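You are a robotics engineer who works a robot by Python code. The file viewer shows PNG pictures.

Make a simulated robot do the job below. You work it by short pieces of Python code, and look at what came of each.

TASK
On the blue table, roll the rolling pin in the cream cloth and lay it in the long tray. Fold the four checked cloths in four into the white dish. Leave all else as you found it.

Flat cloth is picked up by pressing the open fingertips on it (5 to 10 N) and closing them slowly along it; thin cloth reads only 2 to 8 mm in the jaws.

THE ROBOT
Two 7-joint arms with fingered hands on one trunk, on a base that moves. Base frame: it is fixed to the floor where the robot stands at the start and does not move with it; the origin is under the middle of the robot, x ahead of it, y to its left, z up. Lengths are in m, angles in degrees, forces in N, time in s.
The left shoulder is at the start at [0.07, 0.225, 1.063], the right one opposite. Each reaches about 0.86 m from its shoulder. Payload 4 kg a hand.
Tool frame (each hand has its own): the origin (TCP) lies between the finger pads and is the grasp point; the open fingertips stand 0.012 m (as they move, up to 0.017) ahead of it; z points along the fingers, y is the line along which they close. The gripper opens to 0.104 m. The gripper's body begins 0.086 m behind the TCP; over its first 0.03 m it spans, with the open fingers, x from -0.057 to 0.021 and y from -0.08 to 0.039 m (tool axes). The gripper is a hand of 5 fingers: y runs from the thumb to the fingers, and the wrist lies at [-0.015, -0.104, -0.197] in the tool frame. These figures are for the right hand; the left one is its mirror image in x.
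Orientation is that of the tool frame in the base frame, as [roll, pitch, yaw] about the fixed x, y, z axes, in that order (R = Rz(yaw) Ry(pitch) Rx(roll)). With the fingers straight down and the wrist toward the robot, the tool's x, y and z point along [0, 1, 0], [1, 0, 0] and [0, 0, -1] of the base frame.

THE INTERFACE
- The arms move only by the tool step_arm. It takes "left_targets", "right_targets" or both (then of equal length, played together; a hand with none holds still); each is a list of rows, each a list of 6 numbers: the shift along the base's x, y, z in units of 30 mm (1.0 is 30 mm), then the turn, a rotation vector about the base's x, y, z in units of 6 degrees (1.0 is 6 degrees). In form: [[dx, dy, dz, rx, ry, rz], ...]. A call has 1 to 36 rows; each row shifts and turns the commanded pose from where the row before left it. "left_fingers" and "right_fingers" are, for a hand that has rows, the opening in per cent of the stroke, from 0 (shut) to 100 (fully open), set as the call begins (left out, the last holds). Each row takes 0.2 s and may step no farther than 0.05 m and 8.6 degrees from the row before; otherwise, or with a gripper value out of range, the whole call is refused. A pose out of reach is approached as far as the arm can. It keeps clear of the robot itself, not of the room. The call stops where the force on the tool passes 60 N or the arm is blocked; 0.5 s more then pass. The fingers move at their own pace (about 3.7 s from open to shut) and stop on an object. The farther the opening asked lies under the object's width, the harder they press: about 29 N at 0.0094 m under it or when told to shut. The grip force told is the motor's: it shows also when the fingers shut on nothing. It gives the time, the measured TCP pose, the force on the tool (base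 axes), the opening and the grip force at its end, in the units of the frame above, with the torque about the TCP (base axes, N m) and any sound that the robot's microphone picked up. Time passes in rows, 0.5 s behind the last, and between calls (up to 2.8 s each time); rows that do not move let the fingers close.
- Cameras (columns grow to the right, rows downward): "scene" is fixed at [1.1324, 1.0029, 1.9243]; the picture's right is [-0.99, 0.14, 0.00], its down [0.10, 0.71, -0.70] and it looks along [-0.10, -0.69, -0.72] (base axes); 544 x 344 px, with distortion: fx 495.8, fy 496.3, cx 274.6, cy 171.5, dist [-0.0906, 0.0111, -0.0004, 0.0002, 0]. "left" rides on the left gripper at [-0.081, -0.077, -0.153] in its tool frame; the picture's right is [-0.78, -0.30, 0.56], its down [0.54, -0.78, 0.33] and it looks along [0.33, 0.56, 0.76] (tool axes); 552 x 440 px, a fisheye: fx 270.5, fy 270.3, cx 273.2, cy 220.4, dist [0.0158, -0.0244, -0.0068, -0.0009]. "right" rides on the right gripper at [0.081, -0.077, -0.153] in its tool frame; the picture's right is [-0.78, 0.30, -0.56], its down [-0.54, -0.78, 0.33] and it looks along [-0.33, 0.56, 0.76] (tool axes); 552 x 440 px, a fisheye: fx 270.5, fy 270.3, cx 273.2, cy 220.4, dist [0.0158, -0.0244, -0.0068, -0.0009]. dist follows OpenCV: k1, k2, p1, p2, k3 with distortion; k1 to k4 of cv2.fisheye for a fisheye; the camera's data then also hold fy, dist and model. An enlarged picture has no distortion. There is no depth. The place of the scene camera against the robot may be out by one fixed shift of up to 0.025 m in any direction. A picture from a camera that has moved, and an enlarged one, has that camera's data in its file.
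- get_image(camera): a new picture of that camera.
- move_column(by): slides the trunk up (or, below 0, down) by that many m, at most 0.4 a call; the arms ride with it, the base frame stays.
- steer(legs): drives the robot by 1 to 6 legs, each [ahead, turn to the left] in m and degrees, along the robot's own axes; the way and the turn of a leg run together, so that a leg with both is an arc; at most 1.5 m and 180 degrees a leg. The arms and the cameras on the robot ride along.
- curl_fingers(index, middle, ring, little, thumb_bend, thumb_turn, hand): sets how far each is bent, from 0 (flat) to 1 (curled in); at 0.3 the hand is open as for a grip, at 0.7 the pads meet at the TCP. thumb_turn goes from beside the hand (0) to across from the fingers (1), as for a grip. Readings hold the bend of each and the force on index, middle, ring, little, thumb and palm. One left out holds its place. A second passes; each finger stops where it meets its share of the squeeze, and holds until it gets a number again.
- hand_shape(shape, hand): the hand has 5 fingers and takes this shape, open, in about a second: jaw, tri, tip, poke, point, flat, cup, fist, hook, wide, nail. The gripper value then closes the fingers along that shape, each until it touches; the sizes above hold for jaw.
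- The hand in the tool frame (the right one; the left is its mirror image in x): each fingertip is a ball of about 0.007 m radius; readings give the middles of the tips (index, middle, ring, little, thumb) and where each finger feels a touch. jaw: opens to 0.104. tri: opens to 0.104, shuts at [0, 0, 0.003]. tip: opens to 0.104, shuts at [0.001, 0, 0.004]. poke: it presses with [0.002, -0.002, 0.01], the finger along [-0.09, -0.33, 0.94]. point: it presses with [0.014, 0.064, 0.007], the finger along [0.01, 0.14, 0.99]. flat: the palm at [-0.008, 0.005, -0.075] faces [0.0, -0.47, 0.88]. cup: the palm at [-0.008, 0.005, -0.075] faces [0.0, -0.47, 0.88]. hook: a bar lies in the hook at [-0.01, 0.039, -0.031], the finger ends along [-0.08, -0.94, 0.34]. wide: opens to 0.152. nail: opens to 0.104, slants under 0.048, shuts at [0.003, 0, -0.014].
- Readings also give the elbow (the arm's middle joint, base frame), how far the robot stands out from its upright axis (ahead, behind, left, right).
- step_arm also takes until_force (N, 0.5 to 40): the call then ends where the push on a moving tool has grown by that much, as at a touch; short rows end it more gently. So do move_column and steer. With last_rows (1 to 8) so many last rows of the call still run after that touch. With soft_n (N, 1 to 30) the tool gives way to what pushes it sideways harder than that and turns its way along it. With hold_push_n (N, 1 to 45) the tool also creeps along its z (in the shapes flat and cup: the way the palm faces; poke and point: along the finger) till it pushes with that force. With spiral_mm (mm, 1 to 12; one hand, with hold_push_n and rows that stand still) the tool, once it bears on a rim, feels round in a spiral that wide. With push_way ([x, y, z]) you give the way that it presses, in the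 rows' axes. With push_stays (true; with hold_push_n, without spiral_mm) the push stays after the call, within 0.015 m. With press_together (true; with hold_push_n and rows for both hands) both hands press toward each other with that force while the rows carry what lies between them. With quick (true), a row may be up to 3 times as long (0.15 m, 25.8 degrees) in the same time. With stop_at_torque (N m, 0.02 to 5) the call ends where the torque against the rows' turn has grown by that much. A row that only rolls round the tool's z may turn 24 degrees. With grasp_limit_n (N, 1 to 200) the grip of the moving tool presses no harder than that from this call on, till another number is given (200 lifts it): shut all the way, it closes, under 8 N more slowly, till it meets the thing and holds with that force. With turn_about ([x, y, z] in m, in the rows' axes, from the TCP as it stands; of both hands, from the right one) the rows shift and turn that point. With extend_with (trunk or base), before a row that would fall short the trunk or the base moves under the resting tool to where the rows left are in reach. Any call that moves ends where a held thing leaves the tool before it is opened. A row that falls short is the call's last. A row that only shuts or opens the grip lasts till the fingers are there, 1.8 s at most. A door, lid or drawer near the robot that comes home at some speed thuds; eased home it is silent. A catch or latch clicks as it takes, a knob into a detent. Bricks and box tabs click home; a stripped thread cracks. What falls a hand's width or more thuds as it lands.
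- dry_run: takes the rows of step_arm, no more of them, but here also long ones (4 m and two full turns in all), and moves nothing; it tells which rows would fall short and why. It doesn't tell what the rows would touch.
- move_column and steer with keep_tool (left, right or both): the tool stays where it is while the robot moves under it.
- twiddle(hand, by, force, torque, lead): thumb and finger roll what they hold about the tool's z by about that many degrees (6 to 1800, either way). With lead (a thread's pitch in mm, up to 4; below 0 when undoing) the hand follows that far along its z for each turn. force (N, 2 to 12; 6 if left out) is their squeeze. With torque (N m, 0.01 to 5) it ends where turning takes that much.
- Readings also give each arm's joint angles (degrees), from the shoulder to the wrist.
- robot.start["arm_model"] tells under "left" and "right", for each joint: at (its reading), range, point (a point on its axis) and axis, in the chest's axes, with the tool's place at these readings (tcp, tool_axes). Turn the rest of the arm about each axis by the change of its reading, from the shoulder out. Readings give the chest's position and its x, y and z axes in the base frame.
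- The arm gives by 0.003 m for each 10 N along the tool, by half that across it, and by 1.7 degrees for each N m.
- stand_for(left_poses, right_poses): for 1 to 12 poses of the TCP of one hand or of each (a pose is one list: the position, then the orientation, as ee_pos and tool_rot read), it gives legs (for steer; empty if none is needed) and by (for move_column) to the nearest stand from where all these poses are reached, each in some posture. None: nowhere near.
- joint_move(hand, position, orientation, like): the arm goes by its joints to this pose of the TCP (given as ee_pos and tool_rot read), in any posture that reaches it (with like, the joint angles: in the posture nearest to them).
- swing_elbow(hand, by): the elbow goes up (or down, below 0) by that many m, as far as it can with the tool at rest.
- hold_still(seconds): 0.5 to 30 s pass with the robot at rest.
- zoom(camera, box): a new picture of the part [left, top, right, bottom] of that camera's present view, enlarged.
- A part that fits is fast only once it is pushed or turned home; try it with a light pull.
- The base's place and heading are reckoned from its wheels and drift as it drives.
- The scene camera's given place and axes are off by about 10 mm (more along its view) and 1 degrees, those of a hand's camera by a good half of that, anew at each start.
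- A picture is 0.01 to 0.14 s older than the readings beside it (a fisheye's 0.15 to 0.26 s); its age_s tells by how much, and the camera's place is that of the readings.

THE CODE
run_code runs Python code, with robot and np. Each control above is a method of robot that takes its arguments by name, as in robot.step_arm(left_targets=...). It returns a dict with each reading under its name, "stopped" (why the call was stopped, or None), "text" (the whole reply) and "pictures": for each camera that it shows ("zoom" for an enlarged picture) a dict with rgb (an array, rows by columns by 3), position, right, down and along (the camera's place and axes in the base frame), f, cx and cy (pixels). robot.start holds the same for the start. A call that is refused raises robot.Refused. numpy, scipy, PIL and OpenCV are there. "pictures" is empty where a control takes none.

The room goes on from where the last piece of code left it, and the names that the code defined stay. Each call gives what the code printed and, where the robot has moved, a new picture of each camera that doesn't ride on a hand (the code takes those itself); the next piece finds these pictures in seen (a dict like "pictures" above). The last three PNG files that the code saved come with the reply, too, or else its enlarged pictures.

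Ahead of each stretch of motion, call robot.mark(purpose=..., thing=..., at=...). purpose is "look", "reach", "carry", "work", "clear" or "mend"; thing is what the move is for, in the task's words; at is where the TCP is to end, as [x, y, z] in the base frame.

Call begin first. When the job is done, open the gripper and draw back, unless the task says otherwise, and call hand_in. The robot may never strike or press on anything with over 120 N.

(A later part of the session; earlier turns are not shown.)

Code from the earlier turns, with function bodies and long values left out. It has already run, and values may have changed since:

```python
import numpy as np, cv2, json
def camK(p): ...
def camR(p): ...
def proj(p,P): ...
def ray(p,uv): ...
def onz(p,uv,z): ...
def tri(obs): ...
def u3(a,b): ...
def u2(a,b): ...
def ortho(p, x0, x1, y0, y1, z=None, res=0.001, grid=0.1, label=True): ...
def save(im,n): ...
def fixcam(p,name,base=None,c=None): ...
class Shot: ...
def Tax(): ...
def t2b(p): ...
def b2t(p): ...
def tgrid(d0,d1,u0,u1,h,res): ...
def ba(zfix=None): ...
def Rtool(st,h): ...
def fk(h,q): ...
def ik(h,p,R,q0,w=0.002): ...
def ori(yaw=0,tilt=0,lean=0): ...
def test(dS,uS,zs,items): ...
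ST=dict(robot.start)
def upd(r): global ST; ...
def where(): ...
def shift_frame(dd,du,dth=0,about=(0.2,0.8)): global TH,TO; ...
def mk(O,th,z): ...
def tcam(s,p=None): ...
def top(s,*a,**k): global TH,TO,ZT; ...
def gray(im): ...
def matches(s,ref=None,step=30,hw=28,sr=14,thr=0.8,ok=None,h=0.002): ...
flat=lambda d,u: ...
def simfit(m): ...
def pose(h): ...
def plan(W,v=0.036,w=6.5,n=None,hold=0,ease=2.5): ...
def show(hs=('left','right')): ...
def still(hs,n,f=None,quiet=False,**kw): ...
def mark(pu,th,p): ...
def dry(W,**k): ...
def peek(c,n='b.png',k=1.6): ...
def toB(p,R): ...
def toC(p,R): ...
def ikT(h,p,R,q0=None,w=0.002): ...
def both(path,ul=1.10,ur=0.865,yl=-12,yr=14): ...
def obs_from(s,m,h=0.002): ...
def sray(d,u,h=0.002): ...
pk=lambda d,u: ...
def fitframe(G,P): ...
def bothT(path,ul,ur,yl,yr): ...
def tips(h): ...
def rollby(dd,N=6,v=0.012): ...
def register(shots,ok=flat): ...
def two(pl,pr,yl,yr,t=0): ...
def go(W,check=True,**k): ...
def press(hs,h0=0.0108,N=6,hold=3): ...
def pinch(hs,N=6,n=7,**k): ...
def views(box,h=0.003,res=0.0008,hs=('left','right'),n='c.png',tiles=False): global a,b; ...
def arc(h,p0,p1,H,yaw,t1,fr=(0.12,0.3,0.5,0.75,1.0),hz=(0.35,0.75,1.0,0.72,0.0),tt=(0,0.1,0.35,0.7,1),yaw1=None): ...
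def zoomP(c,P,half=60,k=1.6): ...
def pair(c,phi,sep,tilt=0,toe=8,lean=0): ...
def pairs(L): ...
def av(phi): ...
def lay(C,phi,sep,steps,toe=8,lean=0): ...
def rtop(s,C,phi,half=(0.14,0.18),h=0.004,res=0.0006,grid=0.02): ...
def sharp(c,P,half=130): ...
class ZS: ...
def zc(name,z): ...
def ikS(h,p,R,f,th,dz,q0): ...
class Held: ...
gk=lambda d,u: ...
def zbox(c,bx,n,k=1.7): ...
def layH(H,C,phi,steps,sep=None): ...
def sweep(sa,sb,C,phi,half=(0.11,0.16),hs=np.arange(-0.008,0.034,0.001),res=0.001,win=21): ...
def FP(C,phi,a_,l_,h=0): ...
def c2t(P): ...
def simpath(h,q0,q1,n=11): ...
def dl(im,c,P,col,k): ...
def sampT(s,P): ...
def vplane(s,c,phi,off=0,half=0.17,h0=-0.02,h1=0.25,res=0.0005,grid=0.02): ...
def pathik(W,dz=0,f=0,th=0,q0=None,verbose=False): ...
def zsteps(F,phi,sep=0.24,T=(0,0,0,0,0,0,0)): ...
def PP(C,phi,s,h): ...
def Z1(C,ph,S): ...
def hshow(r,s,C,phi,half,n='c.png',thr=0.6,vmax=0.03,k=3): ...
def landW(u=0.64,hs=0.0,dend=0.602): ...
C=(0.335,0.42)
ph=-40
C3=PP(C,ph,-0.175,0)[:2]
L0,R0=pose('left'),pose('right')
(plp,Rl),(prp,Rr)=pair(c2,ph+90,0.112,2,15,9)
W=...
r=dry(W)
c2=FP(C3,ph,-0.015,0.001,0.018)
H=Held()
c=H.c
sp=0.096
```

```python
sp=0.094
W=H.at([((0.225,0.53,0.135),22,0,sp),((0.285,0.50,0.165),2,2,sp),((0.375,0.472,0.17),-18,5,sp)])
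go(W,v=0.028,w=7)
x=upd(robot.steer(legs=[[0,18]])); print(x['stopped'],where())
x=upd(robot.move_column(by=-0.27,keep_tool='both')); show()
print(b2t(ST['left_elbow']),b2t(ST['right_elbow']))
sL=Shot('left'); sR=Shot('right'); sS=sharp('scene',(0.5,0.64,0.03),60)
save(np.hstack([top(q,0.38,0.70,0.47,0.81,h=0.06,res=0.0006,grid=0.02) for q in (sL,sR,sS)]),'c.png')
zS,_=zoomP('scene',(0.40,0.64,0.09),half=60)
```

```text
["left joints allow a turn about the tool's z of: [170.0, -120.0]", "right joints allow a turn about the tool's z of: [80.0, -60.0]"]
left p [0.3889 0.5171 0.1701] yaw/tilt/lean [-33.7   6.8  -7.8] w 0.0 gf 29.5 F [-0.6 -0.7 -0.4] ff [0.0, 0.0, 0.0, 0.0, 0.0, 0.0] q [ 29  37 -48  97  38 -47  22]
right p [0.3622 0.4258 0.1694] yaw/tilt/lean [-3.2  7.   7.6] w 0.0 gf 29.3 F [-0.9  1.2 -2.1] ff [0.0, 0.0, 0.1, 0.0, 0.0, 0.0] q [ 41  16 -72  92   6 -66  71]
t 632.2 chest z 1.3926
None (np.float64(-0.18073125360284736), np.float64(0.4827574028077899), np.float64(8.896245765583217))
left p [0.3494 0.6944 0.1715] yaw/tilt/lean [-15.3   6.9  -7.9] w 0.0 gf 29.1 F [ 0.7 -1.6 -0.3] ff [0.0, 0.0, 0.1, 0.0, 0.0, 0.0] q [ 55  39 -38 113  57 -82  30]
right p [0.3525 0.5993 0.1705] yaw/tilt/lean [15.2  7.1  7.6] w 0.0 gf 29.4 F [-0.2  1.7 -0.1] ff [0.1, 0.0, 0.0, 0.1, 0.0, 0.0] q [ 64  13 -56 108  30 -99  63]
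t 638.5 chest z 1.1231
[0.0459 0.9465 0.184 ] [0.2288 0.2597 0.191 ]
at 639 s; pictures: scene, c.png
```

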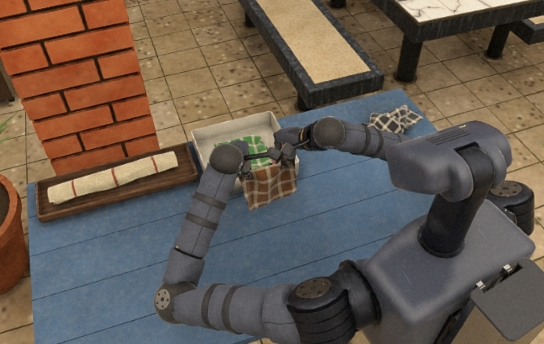

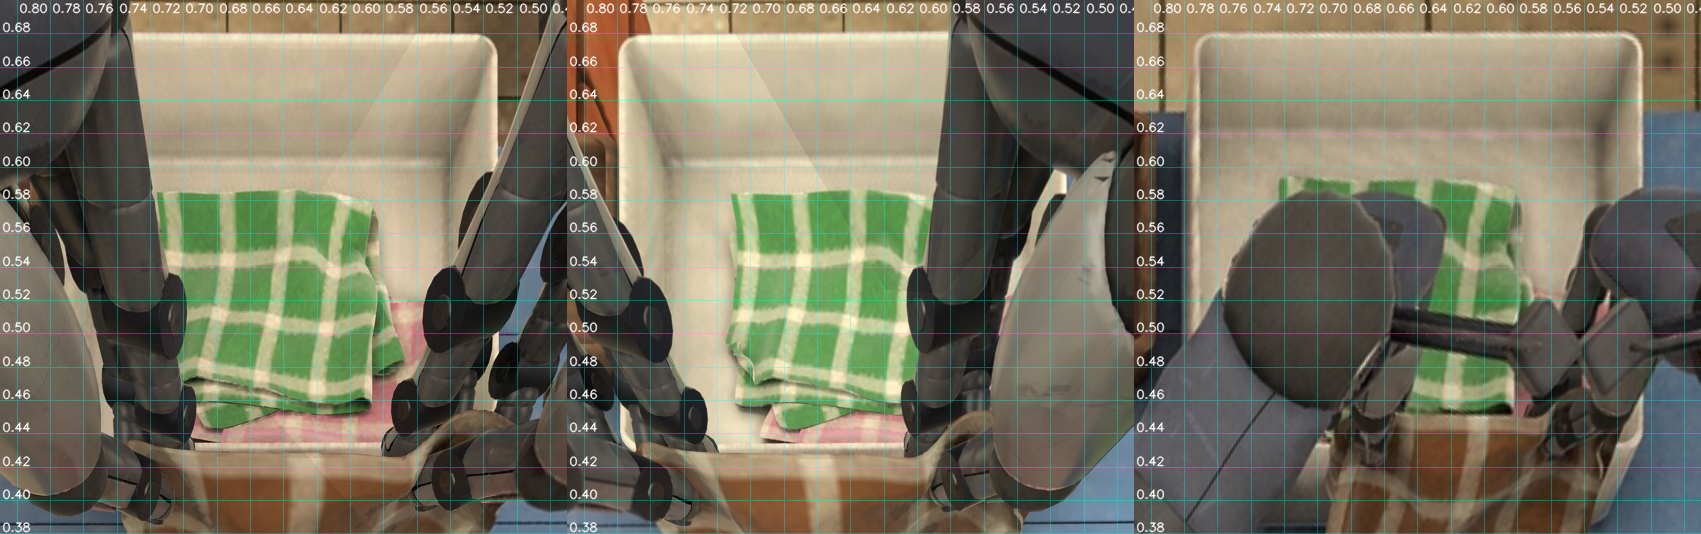

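```python
shift_frame(0,0.005)
H=Held(); print(H.c,H.phi,H.sep); sp=0.0945
u=0.655
W=H.at([((0.40,u,0.155),0,2,sp),((0.45,u,0.142),0,4,sp),((0.505,u,0.12),0,6,sp),((0.548,u,0.095),0,7,sp),((0.575,u,0.073),0,7,sp),((0.592,u,0.052),0,7,sp)])
mark('carry','brown checked cloth',(0.592,u,0.052))
go(W,v=0.02)
peek('left','a.png'); peek('right','b.png')
sL=Shot('left'); sR=Shot('right')
save(np.hstack([top(q,0.43,0.68,0.50,0.79,h=0.028,res=0.00045,grid=0.02) for q in (sL,sR)]),'c.png')
```

```text
[0.351  0.6418 0.171 ] 1.8813079502004086 0.09511345856396976
["left joints allow a turn about the tool's z of: [10.0, -70.0]", "right joints allow a turn about the tool's z of: [40.0, -40.0]"]
left p [0.5919 0.7022 0.0511] yaw/tilt/lean [-17.7  13.3  -5.9] w 0.0 gf 29.2 F [-0.5 -1.   0.5] ff [0.0, 0.0, 0.0, 0.1, 0.0, 0.1] q [ 67  10 -41  36  60 -47 -18]
right p [0.5917 0.6075 0.0511] yaw/tilt/lean [13.7 13.7  5.7] w 0.0 gf 29.2 F [-0.8  0.9 -0.9] ff [0.0, 0.0, 0.0, 0.0, 0.0, 0.0] q [ 68   0 -58  45  25 -49  42]
t 642.8 chest z 1.1226
at 643 s; pictures: scene, a.png, b.png, c.png
```

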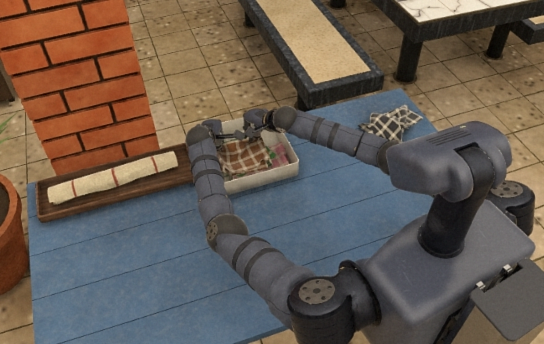

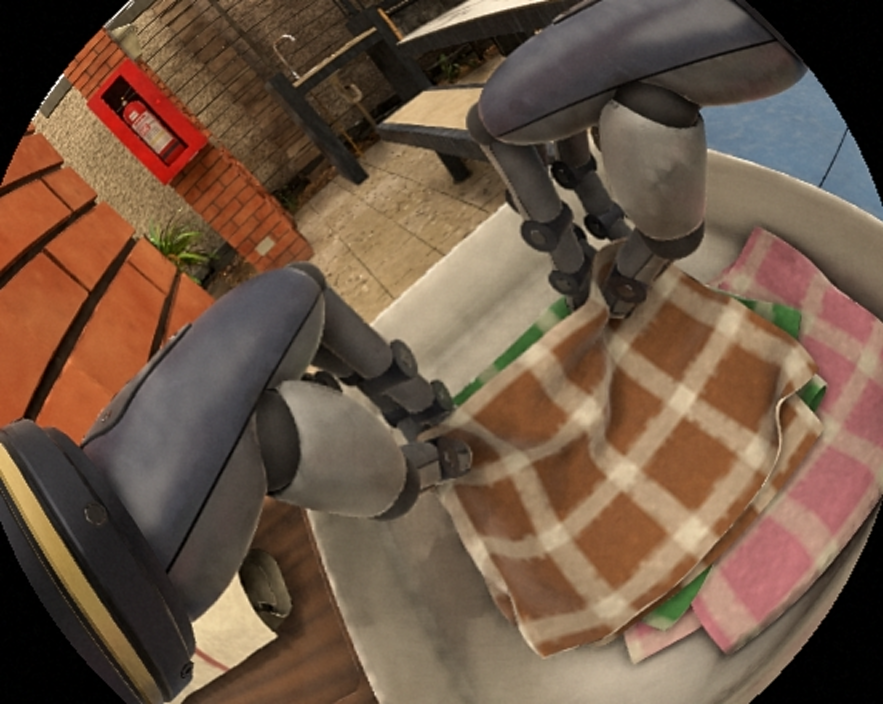

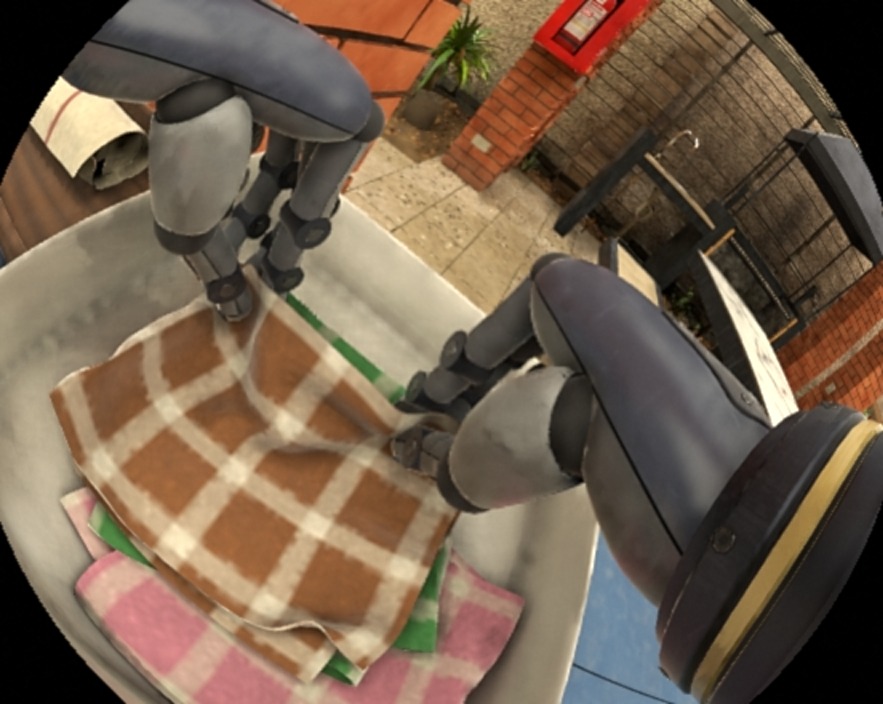

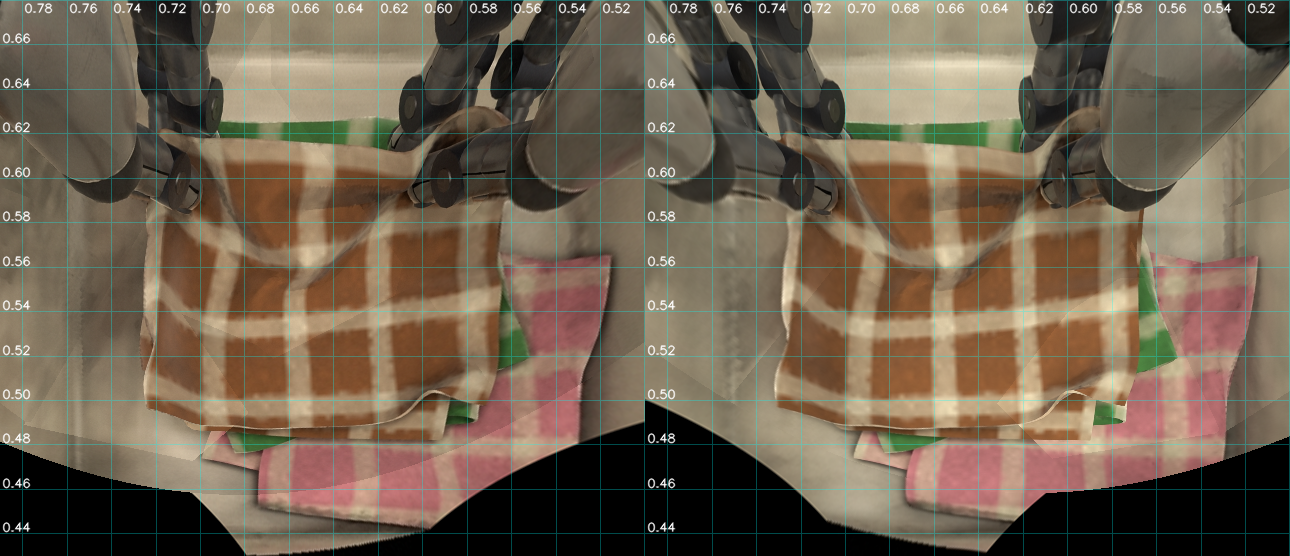

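```python
mark('clear','brown checked cloth',(0.55,0.65,0.15))
go(H.at([((0.595,u,0.042),0,6,sp)]),v=0.008,n=1,quiet=True)
still(['left','right'],8,f={'left':42,'right':42},quiet=True)
go(H.at([((0.597,u,0.075),0,6,sp+0.008),((0.585,u-0.005,0.12),0,5,sp+0.035),((0.55,u-0.01,0.155),0,3,sp+0.08)]),v=0.022)
sL=Shot('left'); sR=Shot('right')
save(np.hstack([top(q,0.43,0.68,0.50,0.79,h=0.028,res=0.00045,grid=0.02) for q in (sL,sR)]),'c.png')
peek('right','b.png'); peek('left','a.png')
```

```text
["left joints allow a turn about the tool's z of: [0.0, -70.0]", "right joints allow a turn about the tool's z of: [40.0, -30.0]"]
["left joints allow a turn about the tool's z of: [0.0, -70.0]", "right joints allow a turn about the tool's z of: [40.0, -30.0]"]
["left joints allow a turn about the tool's z of: [30.0, -90.0]", "right joints allow a turn about the tool's z of: [70.0, -80.0]"]
left p [0.5501 0.7332 0.1548] yaw/tilt/lean [-17.3   9.9  -6.9] w 0.0429 gf 0.1 F [ 1.1 -0.5 -0.9] ff [0.0, 0.0, 0.1, 0.1, 0.0, 0.0] q [ 71  20 -42  56  60 -64  -5]
right p [0.5504 0.558  0.155 ] yaw/tilt/lean [13.3 10.3  7.2] w 0.0446 gf 0.1 F [ 1.6 -0.1 -1.9] ff [0.0, 0.0, 0.0, 0.0, 0.0, 0.0] q [ 71  12 -54  70  34 -70  43]
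t 648.4 chest z 1.1228
at 648 s; pictures: scene, c.png, b.png, a.png
```

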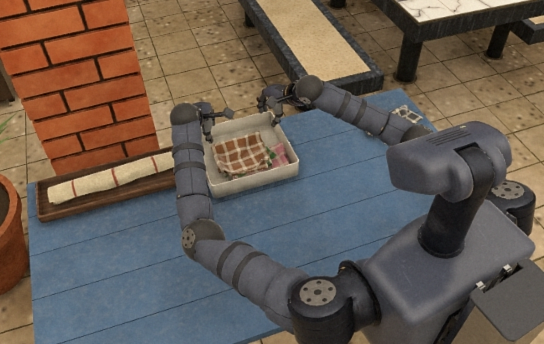

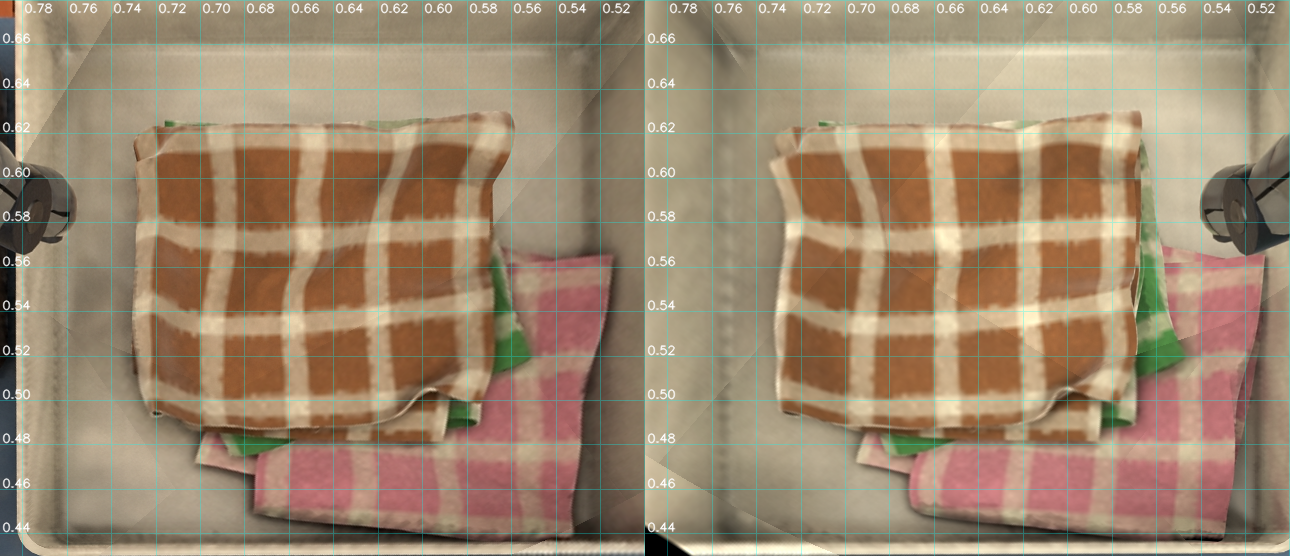

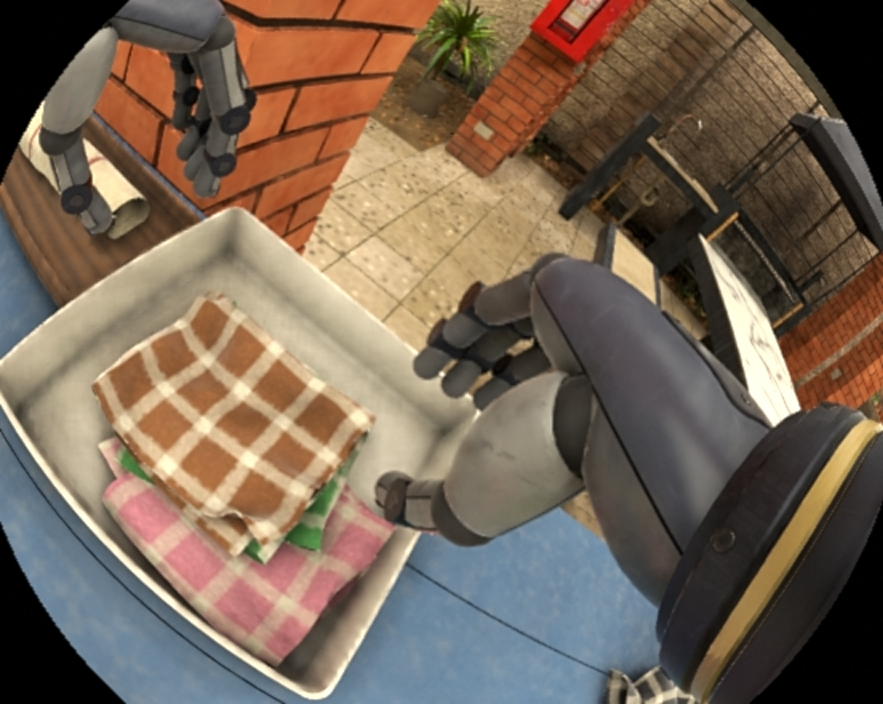

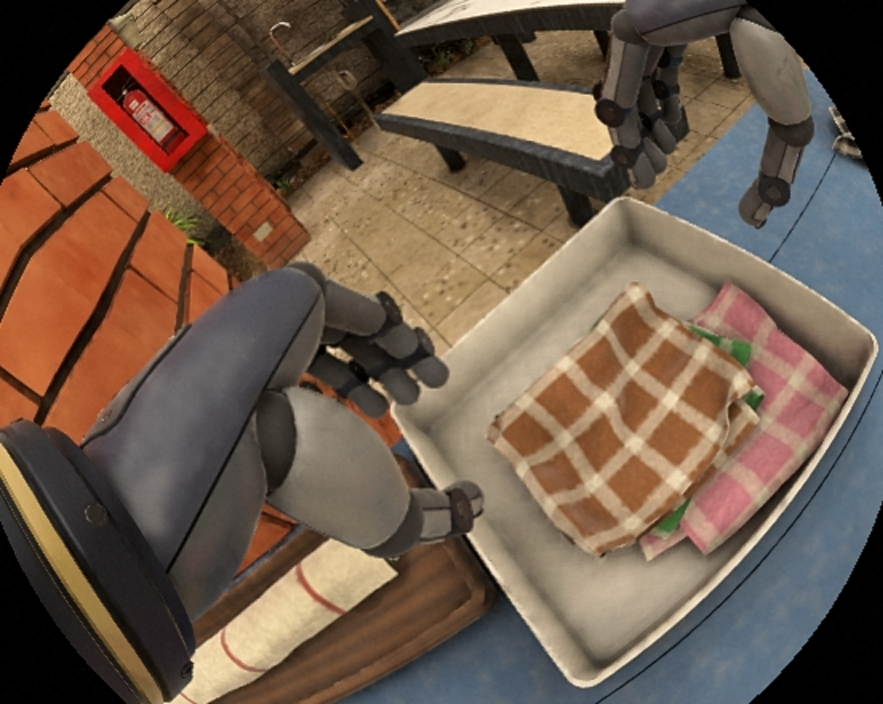

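```python
r=sweep(sL,sR,(0.555,0.645),0,half=(0.10,0.12),hs=np.arange(0.0,0.07,0.001)); hm,sc=r
for a_ in range(8,-9,-2):
    print('%3d'%a_,' '.join([('%3d'%int(round(hm[100-a_*10,120-l*10]*1000)) if sc[100-a_*10,120-l*10]>0.6 else '  -') for l in range(9,-10,-2)]))
zR,_=zoomP('right',(0.53,0.58,0.025),half=55); zS,_=zoomP('scene',(0.54,0.64,0.03),half=35); zL,_=zoomP('left',(0.52,0.71,0.025),half=55)
```

```text
8   -  51  60  69  64  64  69  69  44  41
  6   -   -  69  69  47  69  47  47  45  44
  4   -  36  40  41  45  43  45  28  25   -
  2  25  27  23  27  36  31  21  24  27  52
  0  30  32  20  22  23  21  21  26  26  19
 -2  33  35  21  20  20  21  21  26  28  23
 -4   -  39  23  22  22  22  21  33  31  21
 -6   -  39  26  22  21  20  21  19  19  17
 -8   0  10  11  15  15  15  14  16  15  10
at 648 s; pictures: 2272_zoom.png, 2274_zoom.png, 2276_zoom.png
```

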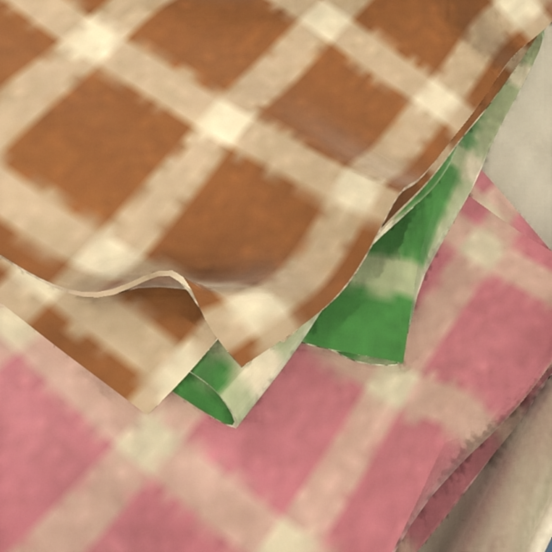

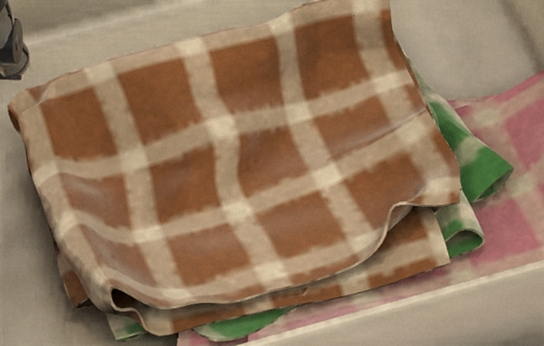

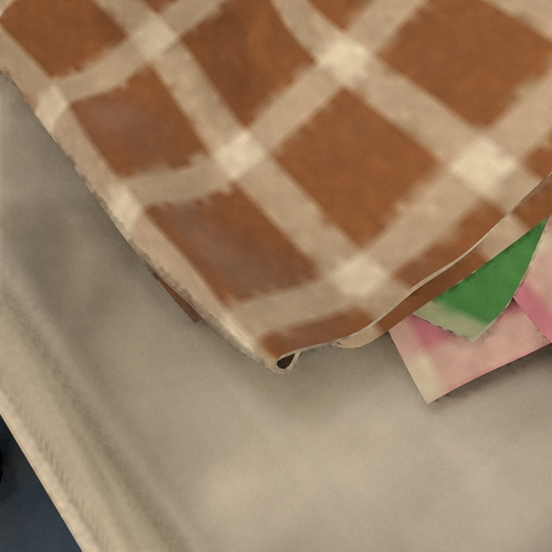

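```python
mark('reach','black checked cloth',(0.55,0.30,0.155))
x=upd(robot.steer(legs=[[0,-25]])); print(x['stopped'],where()); show()
zS,_=zoomP('scene',(0.53,0.13,0.015),half=38)
zR,_=zoomP('right',(0.53,0.13,0.015),half=110)
zL,_=zoomP('left',(0.53,0.13,0.015),half=70)
```

```text
None (np.float64(-0.17780692902456288), np.float64(0.47762203013388077), np.float64(-16.803754234416786))
left p [0.5891 0.3923 0.1549] yaw/tilt/lean [-43.    9.7  -6.9] w 0.0429 gf 0.0 F [ 0.7 -0.6 -0.5] ff [0.1, 0.0, 0.1, 0.1, 0.1, 0.0] q [ 71  20 -42  56  60 -64  -5]
right p [0.5138 0.2349 0.155 ] yaw/tilt/lean [-12.3  10.2   7.2] w 0.0446 gf 0.2 F [ 0.2 -0.6 -0.6] ff [0.0, 0.0, 0.0, 0.1, 0.0, 0.0] q [ 71  12 -54  70  34 -70  43]
t 650.4 chest z 1.1228
at 650 s; pictures: scene, 2279_zoom.png, 2281_zoom.png, 2283_zoom.png
```

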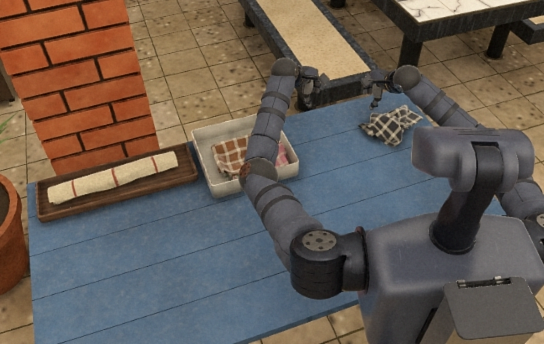

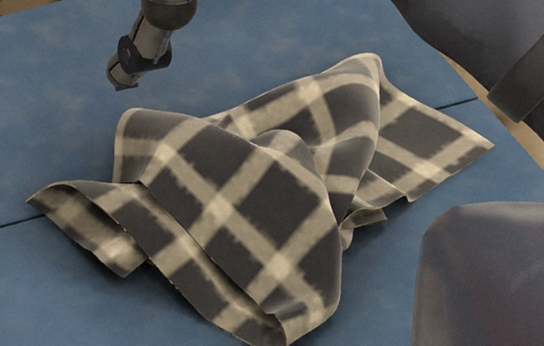

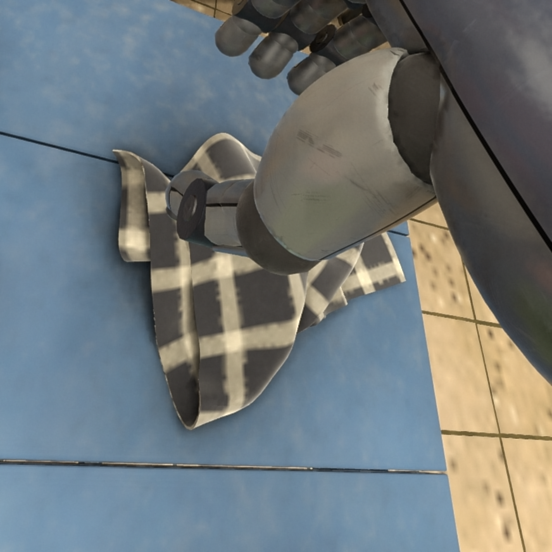

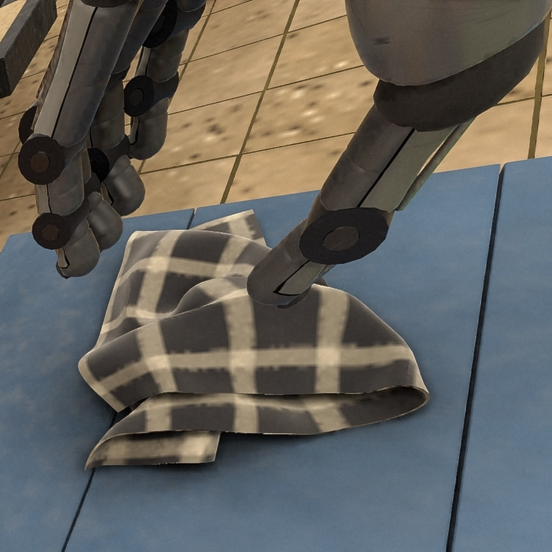

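```python
zL2,_=zoomP('left',(0.585,0.17,0.015),half=38)
zS2=zbox('scene',[352,103,397,133],'a.png',k=2)
zS3=zbox('scene',[380,98,428,140],'b.png',k=2)
save(cv2.resize(zL2['rgb'],None,fx=1.6,fy=1.6,interpolation=cv2.INTER_CUBIC),'c.png')
```

```text
at 650 s; pictures: a.png, b.png, c.png
```

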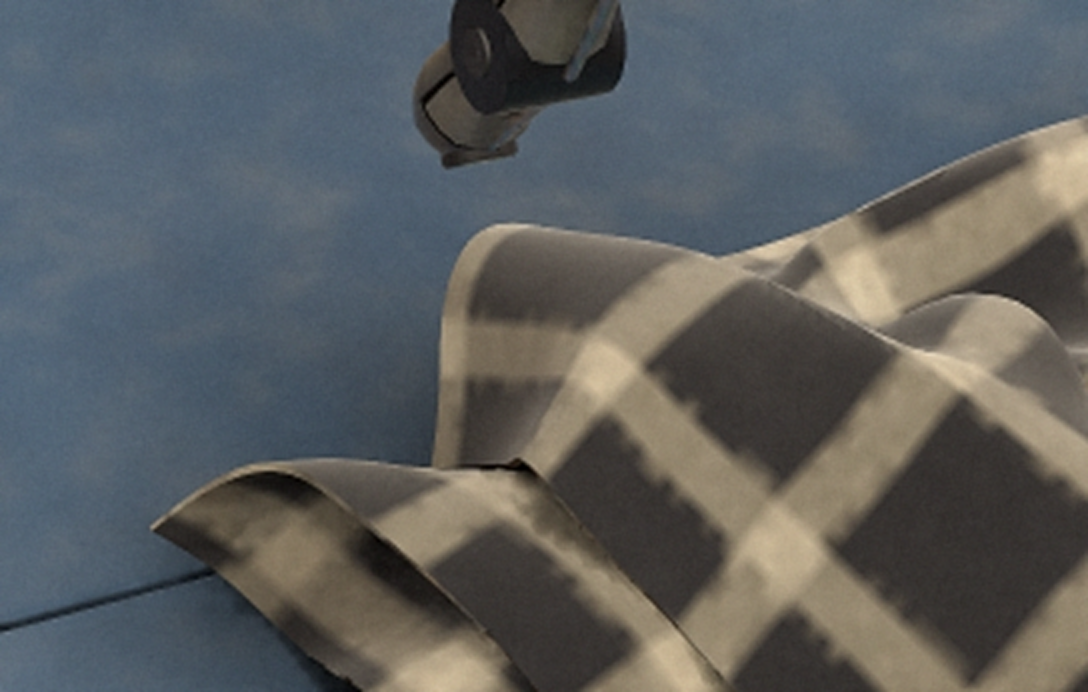

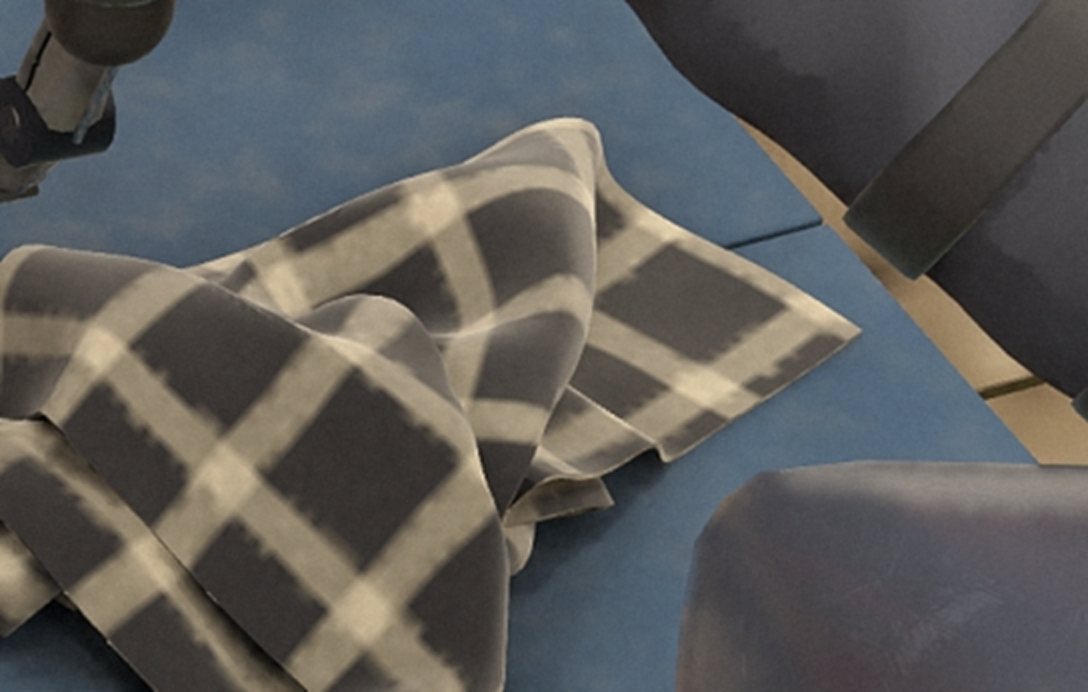

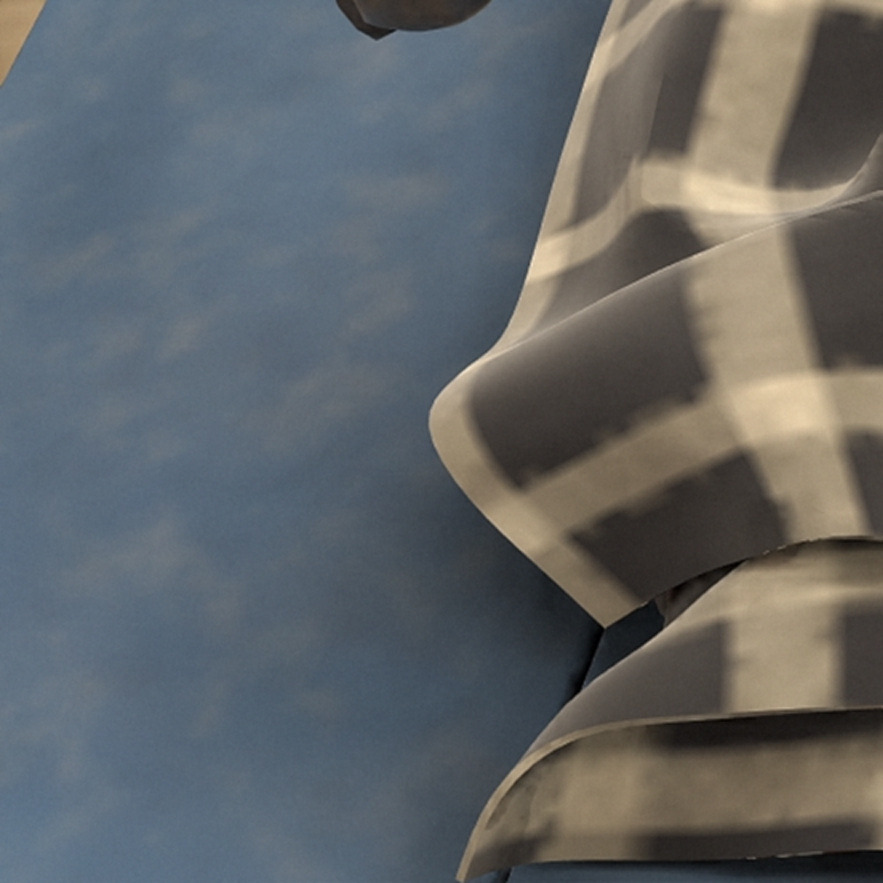

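```python
def zz(z): return z['pictures']['zoom'] if 'pictures' in z else z
cL=zc('left',zL2); 
zS2=zz(robot.zoom(camera='scene',box=[352,103,397,133])); zS3=zz(robot.zoom(camera='scene',box=[380,98,428,140]))
cS=zc('scene',zS2); cS3=zc('scene',zS3); cR=zc('right',zR); cL1=zc('left',zL); cS1=zc('scene',zS)
def T2(n,*o): r=tri([(c,np.array(p)/k) for c,p,k in o]); print(n,r[0].round(4),r[1])
T2('hem at 1st stripe',(cL,(530,550),1.6),(cS,(442,347),2))
T2('hump',(cL,(432,420),1.6),(cS,(490,226),2))
T2('cross',(cL,(775,420),1.6),(cS,(603,372),2))
T2('hem2 at stripe',(cL,(830,542),1.6),(cS,(525,468),2))
T2('low tip',(cL,(460,880),1.6),(cS,(152,528),2))
T2('K2',(cL1,(215,461),1),(cS1,(125,277),1),(cR,(122,262),1))
T2('K1',(cL1,(252,210),1),(cS1,(494,145),1),(cR,(406,281),1))
T2('near fold',(cL1,(429,398),1),(cR,(190,430),1))
def onplane(c,uv,h):
    d=np.array(c['along'])+np.array(c['right'])*(uv[0]-c['cx'])/c['f']+np.array(c['down'])*(uv[1]-c['cy'])/c['f']; o=np.array(c['position']); return o+d*(h-o[2])/d[2]
print('K4 tip',onplane(cL,np.array((605,628))/1.6,0.002))
print('K1 scene',[onplane(cS3,np.array(p)/2,0.002).round(3) for p in [(862,330),(662,460),(620,195),(610,503)]])
sR=Shot('right'); sS=sharp('scene',(0.53,0.13,0.015),45); sL=sharp('left',(0.53,0.13,0.015),90)
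save(np.hstack([top(q,0.41,0.65,-0.02,0.27,h=0.002,res=0.0005,grid=0.02) for q in (sL,sR,sS)]),'c.png')
```

```text
hem at 1st stripe [0.5563 0.2021 0.0354] [0.0022, 0.0022]
hump [0.5714 0.1873 0.0424] [0.0028, 0.0028]
cross [0.5314 0.1915 0.0483] [0.0025, 0.0025]
hem2 at stripe [0.5226 0.207  0.0433] [0.0035, 0.0035]
low tip [0.5555 0.2441 0.0159] [0.0042, 0.0042]
K2 [0.4994 0.22   0.0076] [0.0019, 0.0041, 0.0025]
K1 [0.5167 0.0164 0.0104] [0.0018, 0.0028, 0.004]
near fold [0.4289 0.1703 0.0083] [0.0005, 0.0005]
K4 tip [0.554  0.1855 0.002 ]
K1 scene [array([0.523, 0.013, 0.002]), array([0.503, 0.072, 0.002]), array([0.578, 0.037, 0.002]), array([0.495, 0.089, 0.002])]
at 650 s; pictures: c.png
```

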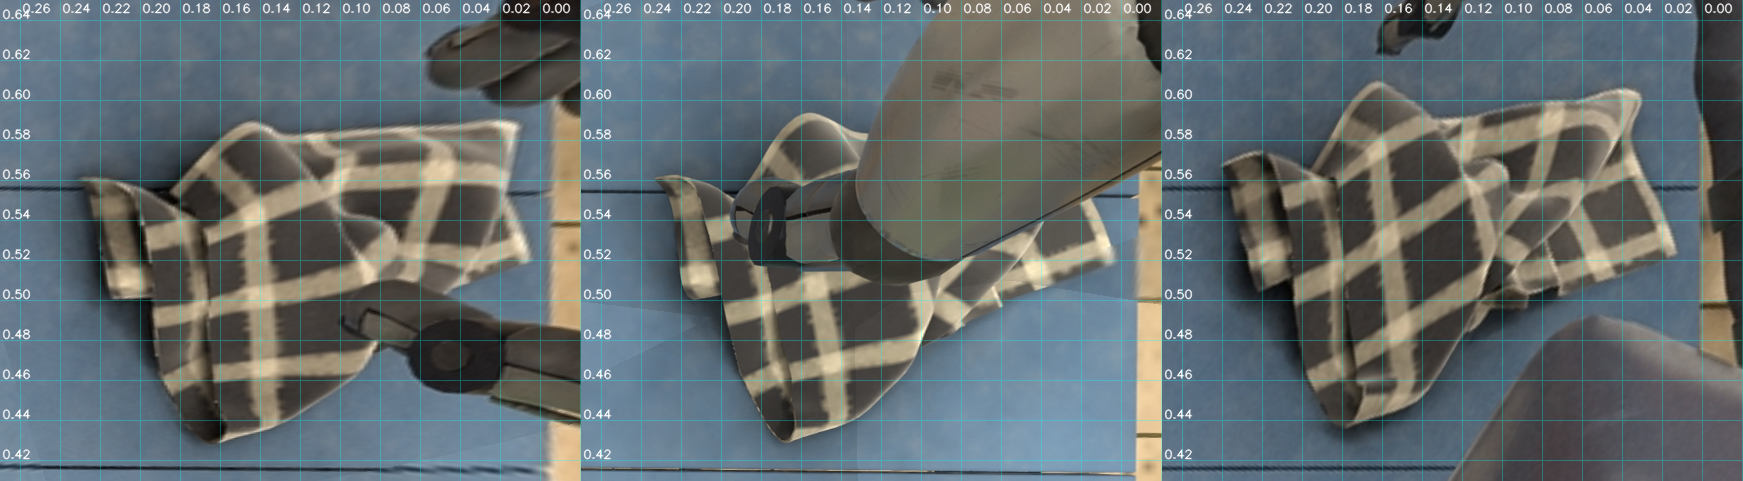

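```python
shift_frame(-0.003,-0.006); print(where())
for th in (0,-4,-8):
  for dz in (0,-0.07):
    o=[]
    for tl in (2,10,20):
        r=ikS('left',np.array((0.57,0.185,0.02)),ori(-42,tl,0),0,th,dz,np.array([75,5,-60,30,60,-50,0.])); o.append((tl,int(r[0][3]),r[1]))
    r=ikS('right',np.array((0.532,0.042,0.011)),ori(-10,2,0),0,th,dz,np.array([70,10,-60,40,30,-50,40.]))
    print(th,dz,o,'right',int(r[0][3]),r[1])
```

```text
(np.float64(-0.17480692902456285), np.float64(0.4836220301338809), np.float64(-16.803754234416786))
0 0 [(2, 7, np.float64(0.0271)), (10, 7, np.float64(0.0148)), (20, 10, np.float64(0.0003))] right 21 0.0
0 -0.07 [(2, 7, np.float64(0.0207)), (10, 7, np.float64(0.0076)), (20, 30, np.float64(0.0))] right 31 0.0
-4 0 [(2, 7, np.float64(0.0169)), (10, 7, np.float64(0.0041)), (20, 33, np.float64(0.0))] right 7 0.0064
-4 -0.07 [(2, 7, np.float64(0.0113)), (10, 19, np.float64(0.0)), (20, 42, np.float64(0.0))] right 8 0.0011
-8 0 [(2, 7, np.float64(0.0072)), (10, 27, np.float64(0.0)), (20, 43, np.float64(0.0))] right 7 0.016
-8 -0.07 [(2, 7, np.float64(0.0024)), (10, 36, np.float64(0.0)), (20, 50, np.float64(0.0))] right 7 0.0099
at 650 s; pictures: none, as the robot has not moved
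```

```python
mark('reach','black checked cloth',(0.55,0.12,0.09))
x=upd(robot.steer(legs=[[0.055,-3]])); print(x['stopped'],where())
W={'left':[((0.60,0.28,0.13),ori(-43,12,-3)),((0.585,0.215,0.10),ori(-42,12,0))],'right':[((0.54,0.11,0.125),ori(-12,6,3)),((0.532,0.045,0.085),ori(-10,3,0))]}
print(pathik(W))
go(W,f={'left':36,'right':40},v=0.025)
zR,_=zoomP('right',(0.56,0.18,0.015),half=55)
zL,_=zoomP('left',(0.56,0.18,0.015),half=65)
sR=Shot('right'); sS=sharp('scene',(0.53,0.13,0.015),45); sL=Shot('left')
save(np.hstack([top(q,0.41,0.65,-0.02,0.27,h=0.002,res=0.0005,grid=0.02) for q in (sL,sR,sS)]),'c.png')
save(np.hstack([zL['rgb'],zR['rgb']]),'a.png')
```

```text
None (np.float64(-0.11972885816763958), np.float64(0.4652738391963596), np.float64(-19.50375423441679))
{'left': (np.float64(35.0), 0.0), 'right': (np.float64(46.0), 0.0)}
["left joints allow a turn about the tool's z of: [50.0, -70.0]", "right joints allow a turn about the tool's z of: [70.0, -50.0]"]
left p [0.5814 0.2153 0.1026] yaw/tilt/lean [-42.1  12.2   0.3] w 0.0386 gf 0.0 F [ 0.4 -0.4  1. ] ff [0.1, 0.1, 0.0, 0.0, 0.1, 0.1] q [ 66   7 -51  60  35 -59  19]
right p [0.5286 0.0451 0.0876] yaw/tilt/lean [-10.1   3.2   0.1] w 0.0424 gf 0.0 F [ 0.9  0.2 -0.8] ff [0.0, 0.1, 0.0, 0.0, 0.0, 0.0] q [ 68  22 -52  59  45 -65  18]
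t 654.1 chest z 1.1228
at 654 s; pictures: scene, c.png, a.png
```

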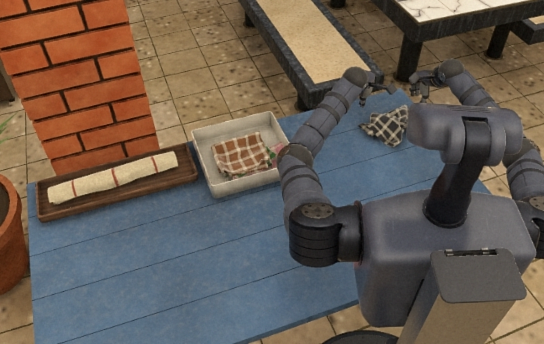

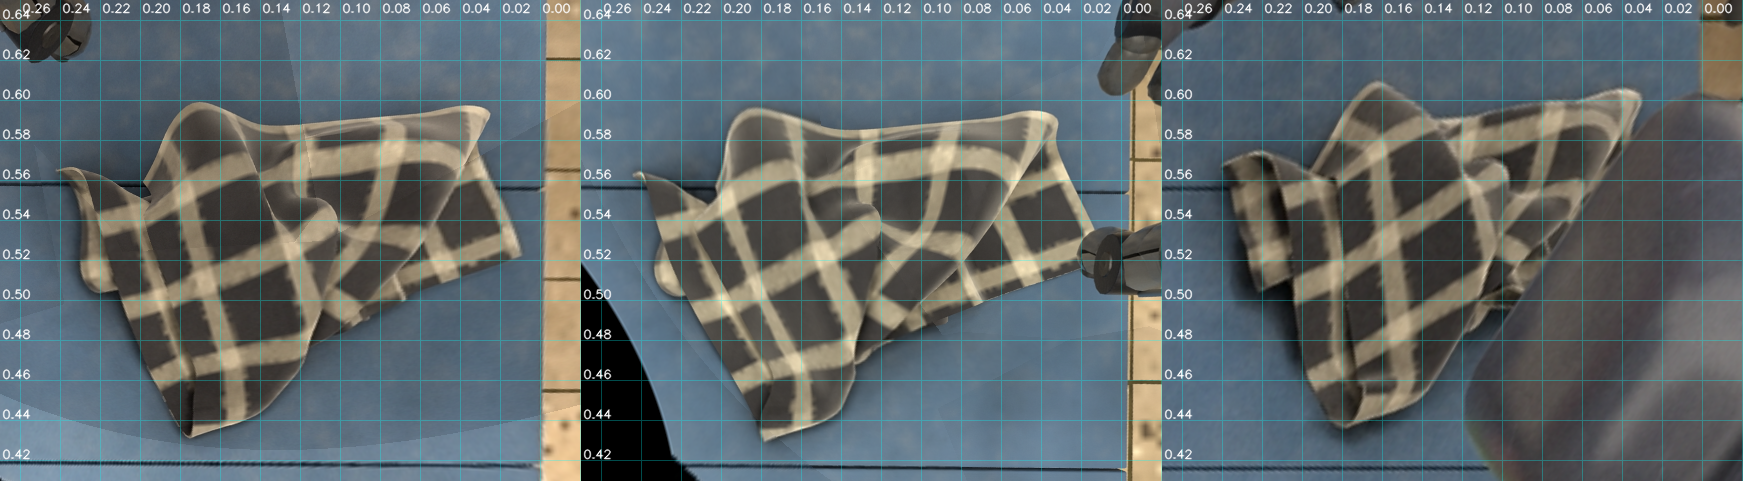

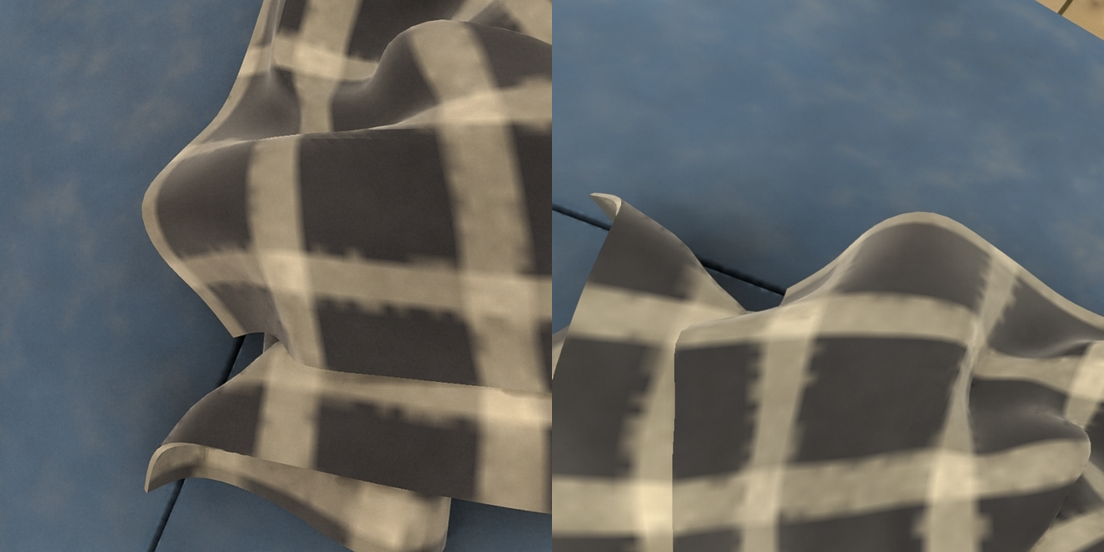

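```python
cL,cR=zc('left',zL),zc('right',zR)
def T3(n,a,b): r=tri([(cL,a),(cR,(b[0]-552,b[1]))]); print(n,r[0].round(4),r[1])
T3('K4 tip',(232,336),(786,290))
T3('hem at 1st stripe',(178,270),(846,250))
T3('hump',(145,195),(915,212))
T3('hem 2nd stripe',(188,145),(1012,258))
T3('cross',(283,275),(795,322))
T3('cross2',(275,143),(988,325))
T3('long hem at stripe',(305,364),(678,338))
T3('low tip',(147,492),(592,194))
T3('mid hem at stripe',(285,462),(580,310))
zR1,_=zoomP('right',(0.53,0.04,0.005),half=55); zL1,_=zoomP('left',(0.53,0.04,0.005),half=45)
save(np.hstack([zL1['rgb'],zR1['rgb']]),'a.png')
```

```text
K4 tip [0.5534 0.1998 0.0126] [0.0012, 0.0012]
hem at 1st stripe [0.5643 0.1918 0.0261] [0.0023, 0.0023]
hump [0.5712 0.1806 0.0431] [0.0015, 0.0015]
hem 2nd stripe [0.5781 0.1603 0.0261] [0.0, 0.0]
cross [0.5358 0.1869 0.0399] [0.0012, 0.0012]
cross2 [0.5535 0.1563 0.0329] [0.0001, 0.0001]
long hem at stripe [0.5262 0.2019 0.0363] [0.0016, 0.0016]
low tip [0.5609 0.2416 0.0073] [0.0007, 0.0007]
mid hem at stripe [0.5281 0.2208 0.0251] [0.0006, 0.0006]
at 654 s; pictures: a.png
```

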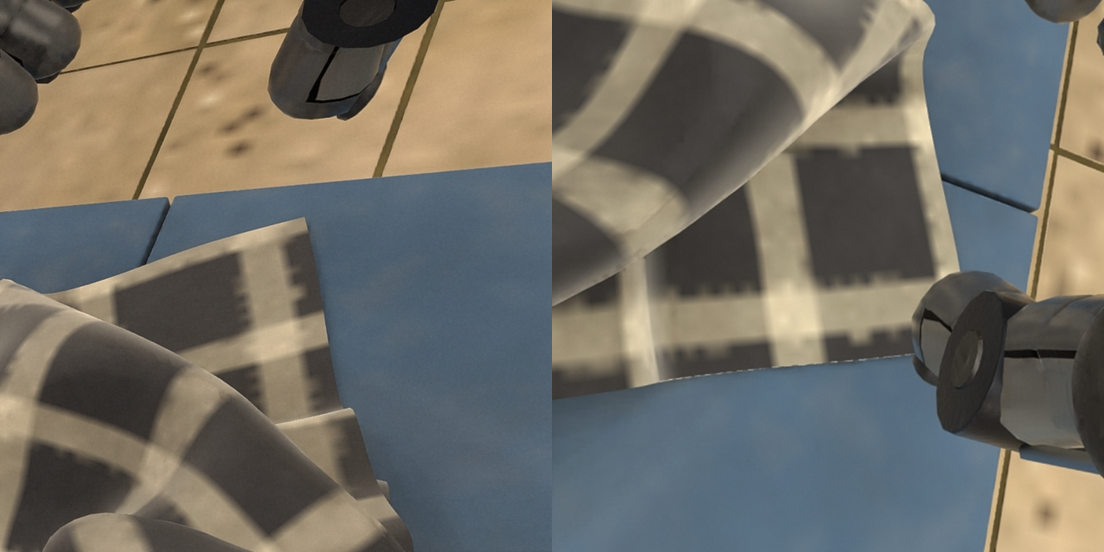

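```python
pl=np.array([0.561,0.181,0.034]); pr=np.array([0.536,0.044,0.015]); Rl=ori(-74,1,0); Rr=ori(-22,2.5,0)
W={'left':[((0.568,0.19,0.075),ori(-66,4,0)),(pl+[0,0,0.022],Rl),(pl,Rl)],'right':[((0.531,0.042,0.06),ori(-18,3,0)),(pr+[-0.002,-0.002,0.02],Rr),(pr,Rr)]}
print(pathik(W))
mark('reach','black checked cloth',(pl+pr)/2)
go(W,f={'left':32,'right':32},v=0.014)
zL,_=zoomP('left',pl,half=75); zR,_=zoomP('right',pr,half=75); zR2,_=zoomP('right',pl,half=70)
```

```text
{'left': (np.float64(5.0), 0.0055), 'right': (np.float64(43.0), 0.0)}
left hand would fall short: row 8 (row 8: the arm is stretched; short by 0.007 m and 0.0 degrees; the last pose is in reach with the trunk moved by -0.1 m; with extend_with the robot looks for a place from which the rows are in reach)
Traceback (most recent call last):
  File "code216", line 5, in <module>
    go(W,f={'left':32,'right':32},v=0.014)
    ~~^^^^^^^^^^^^^^^^^^^^^^^^^^^^^^^^^^^^
  File "code46", line 9, in go
    print('\n'.join(l for l in r['text'].split('\n') if 'fingertips at' not in l)); raise RuntimeError('not in reach; nothing moved')
                                                                                    ^^^^^^^^^^^^^^^^^^^^^^^^^^^^^^^^^^^^^^^^^^^^^^^^^
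RuntimeError: not in reach; nothing moved
at 654 s; pictures: scene
```

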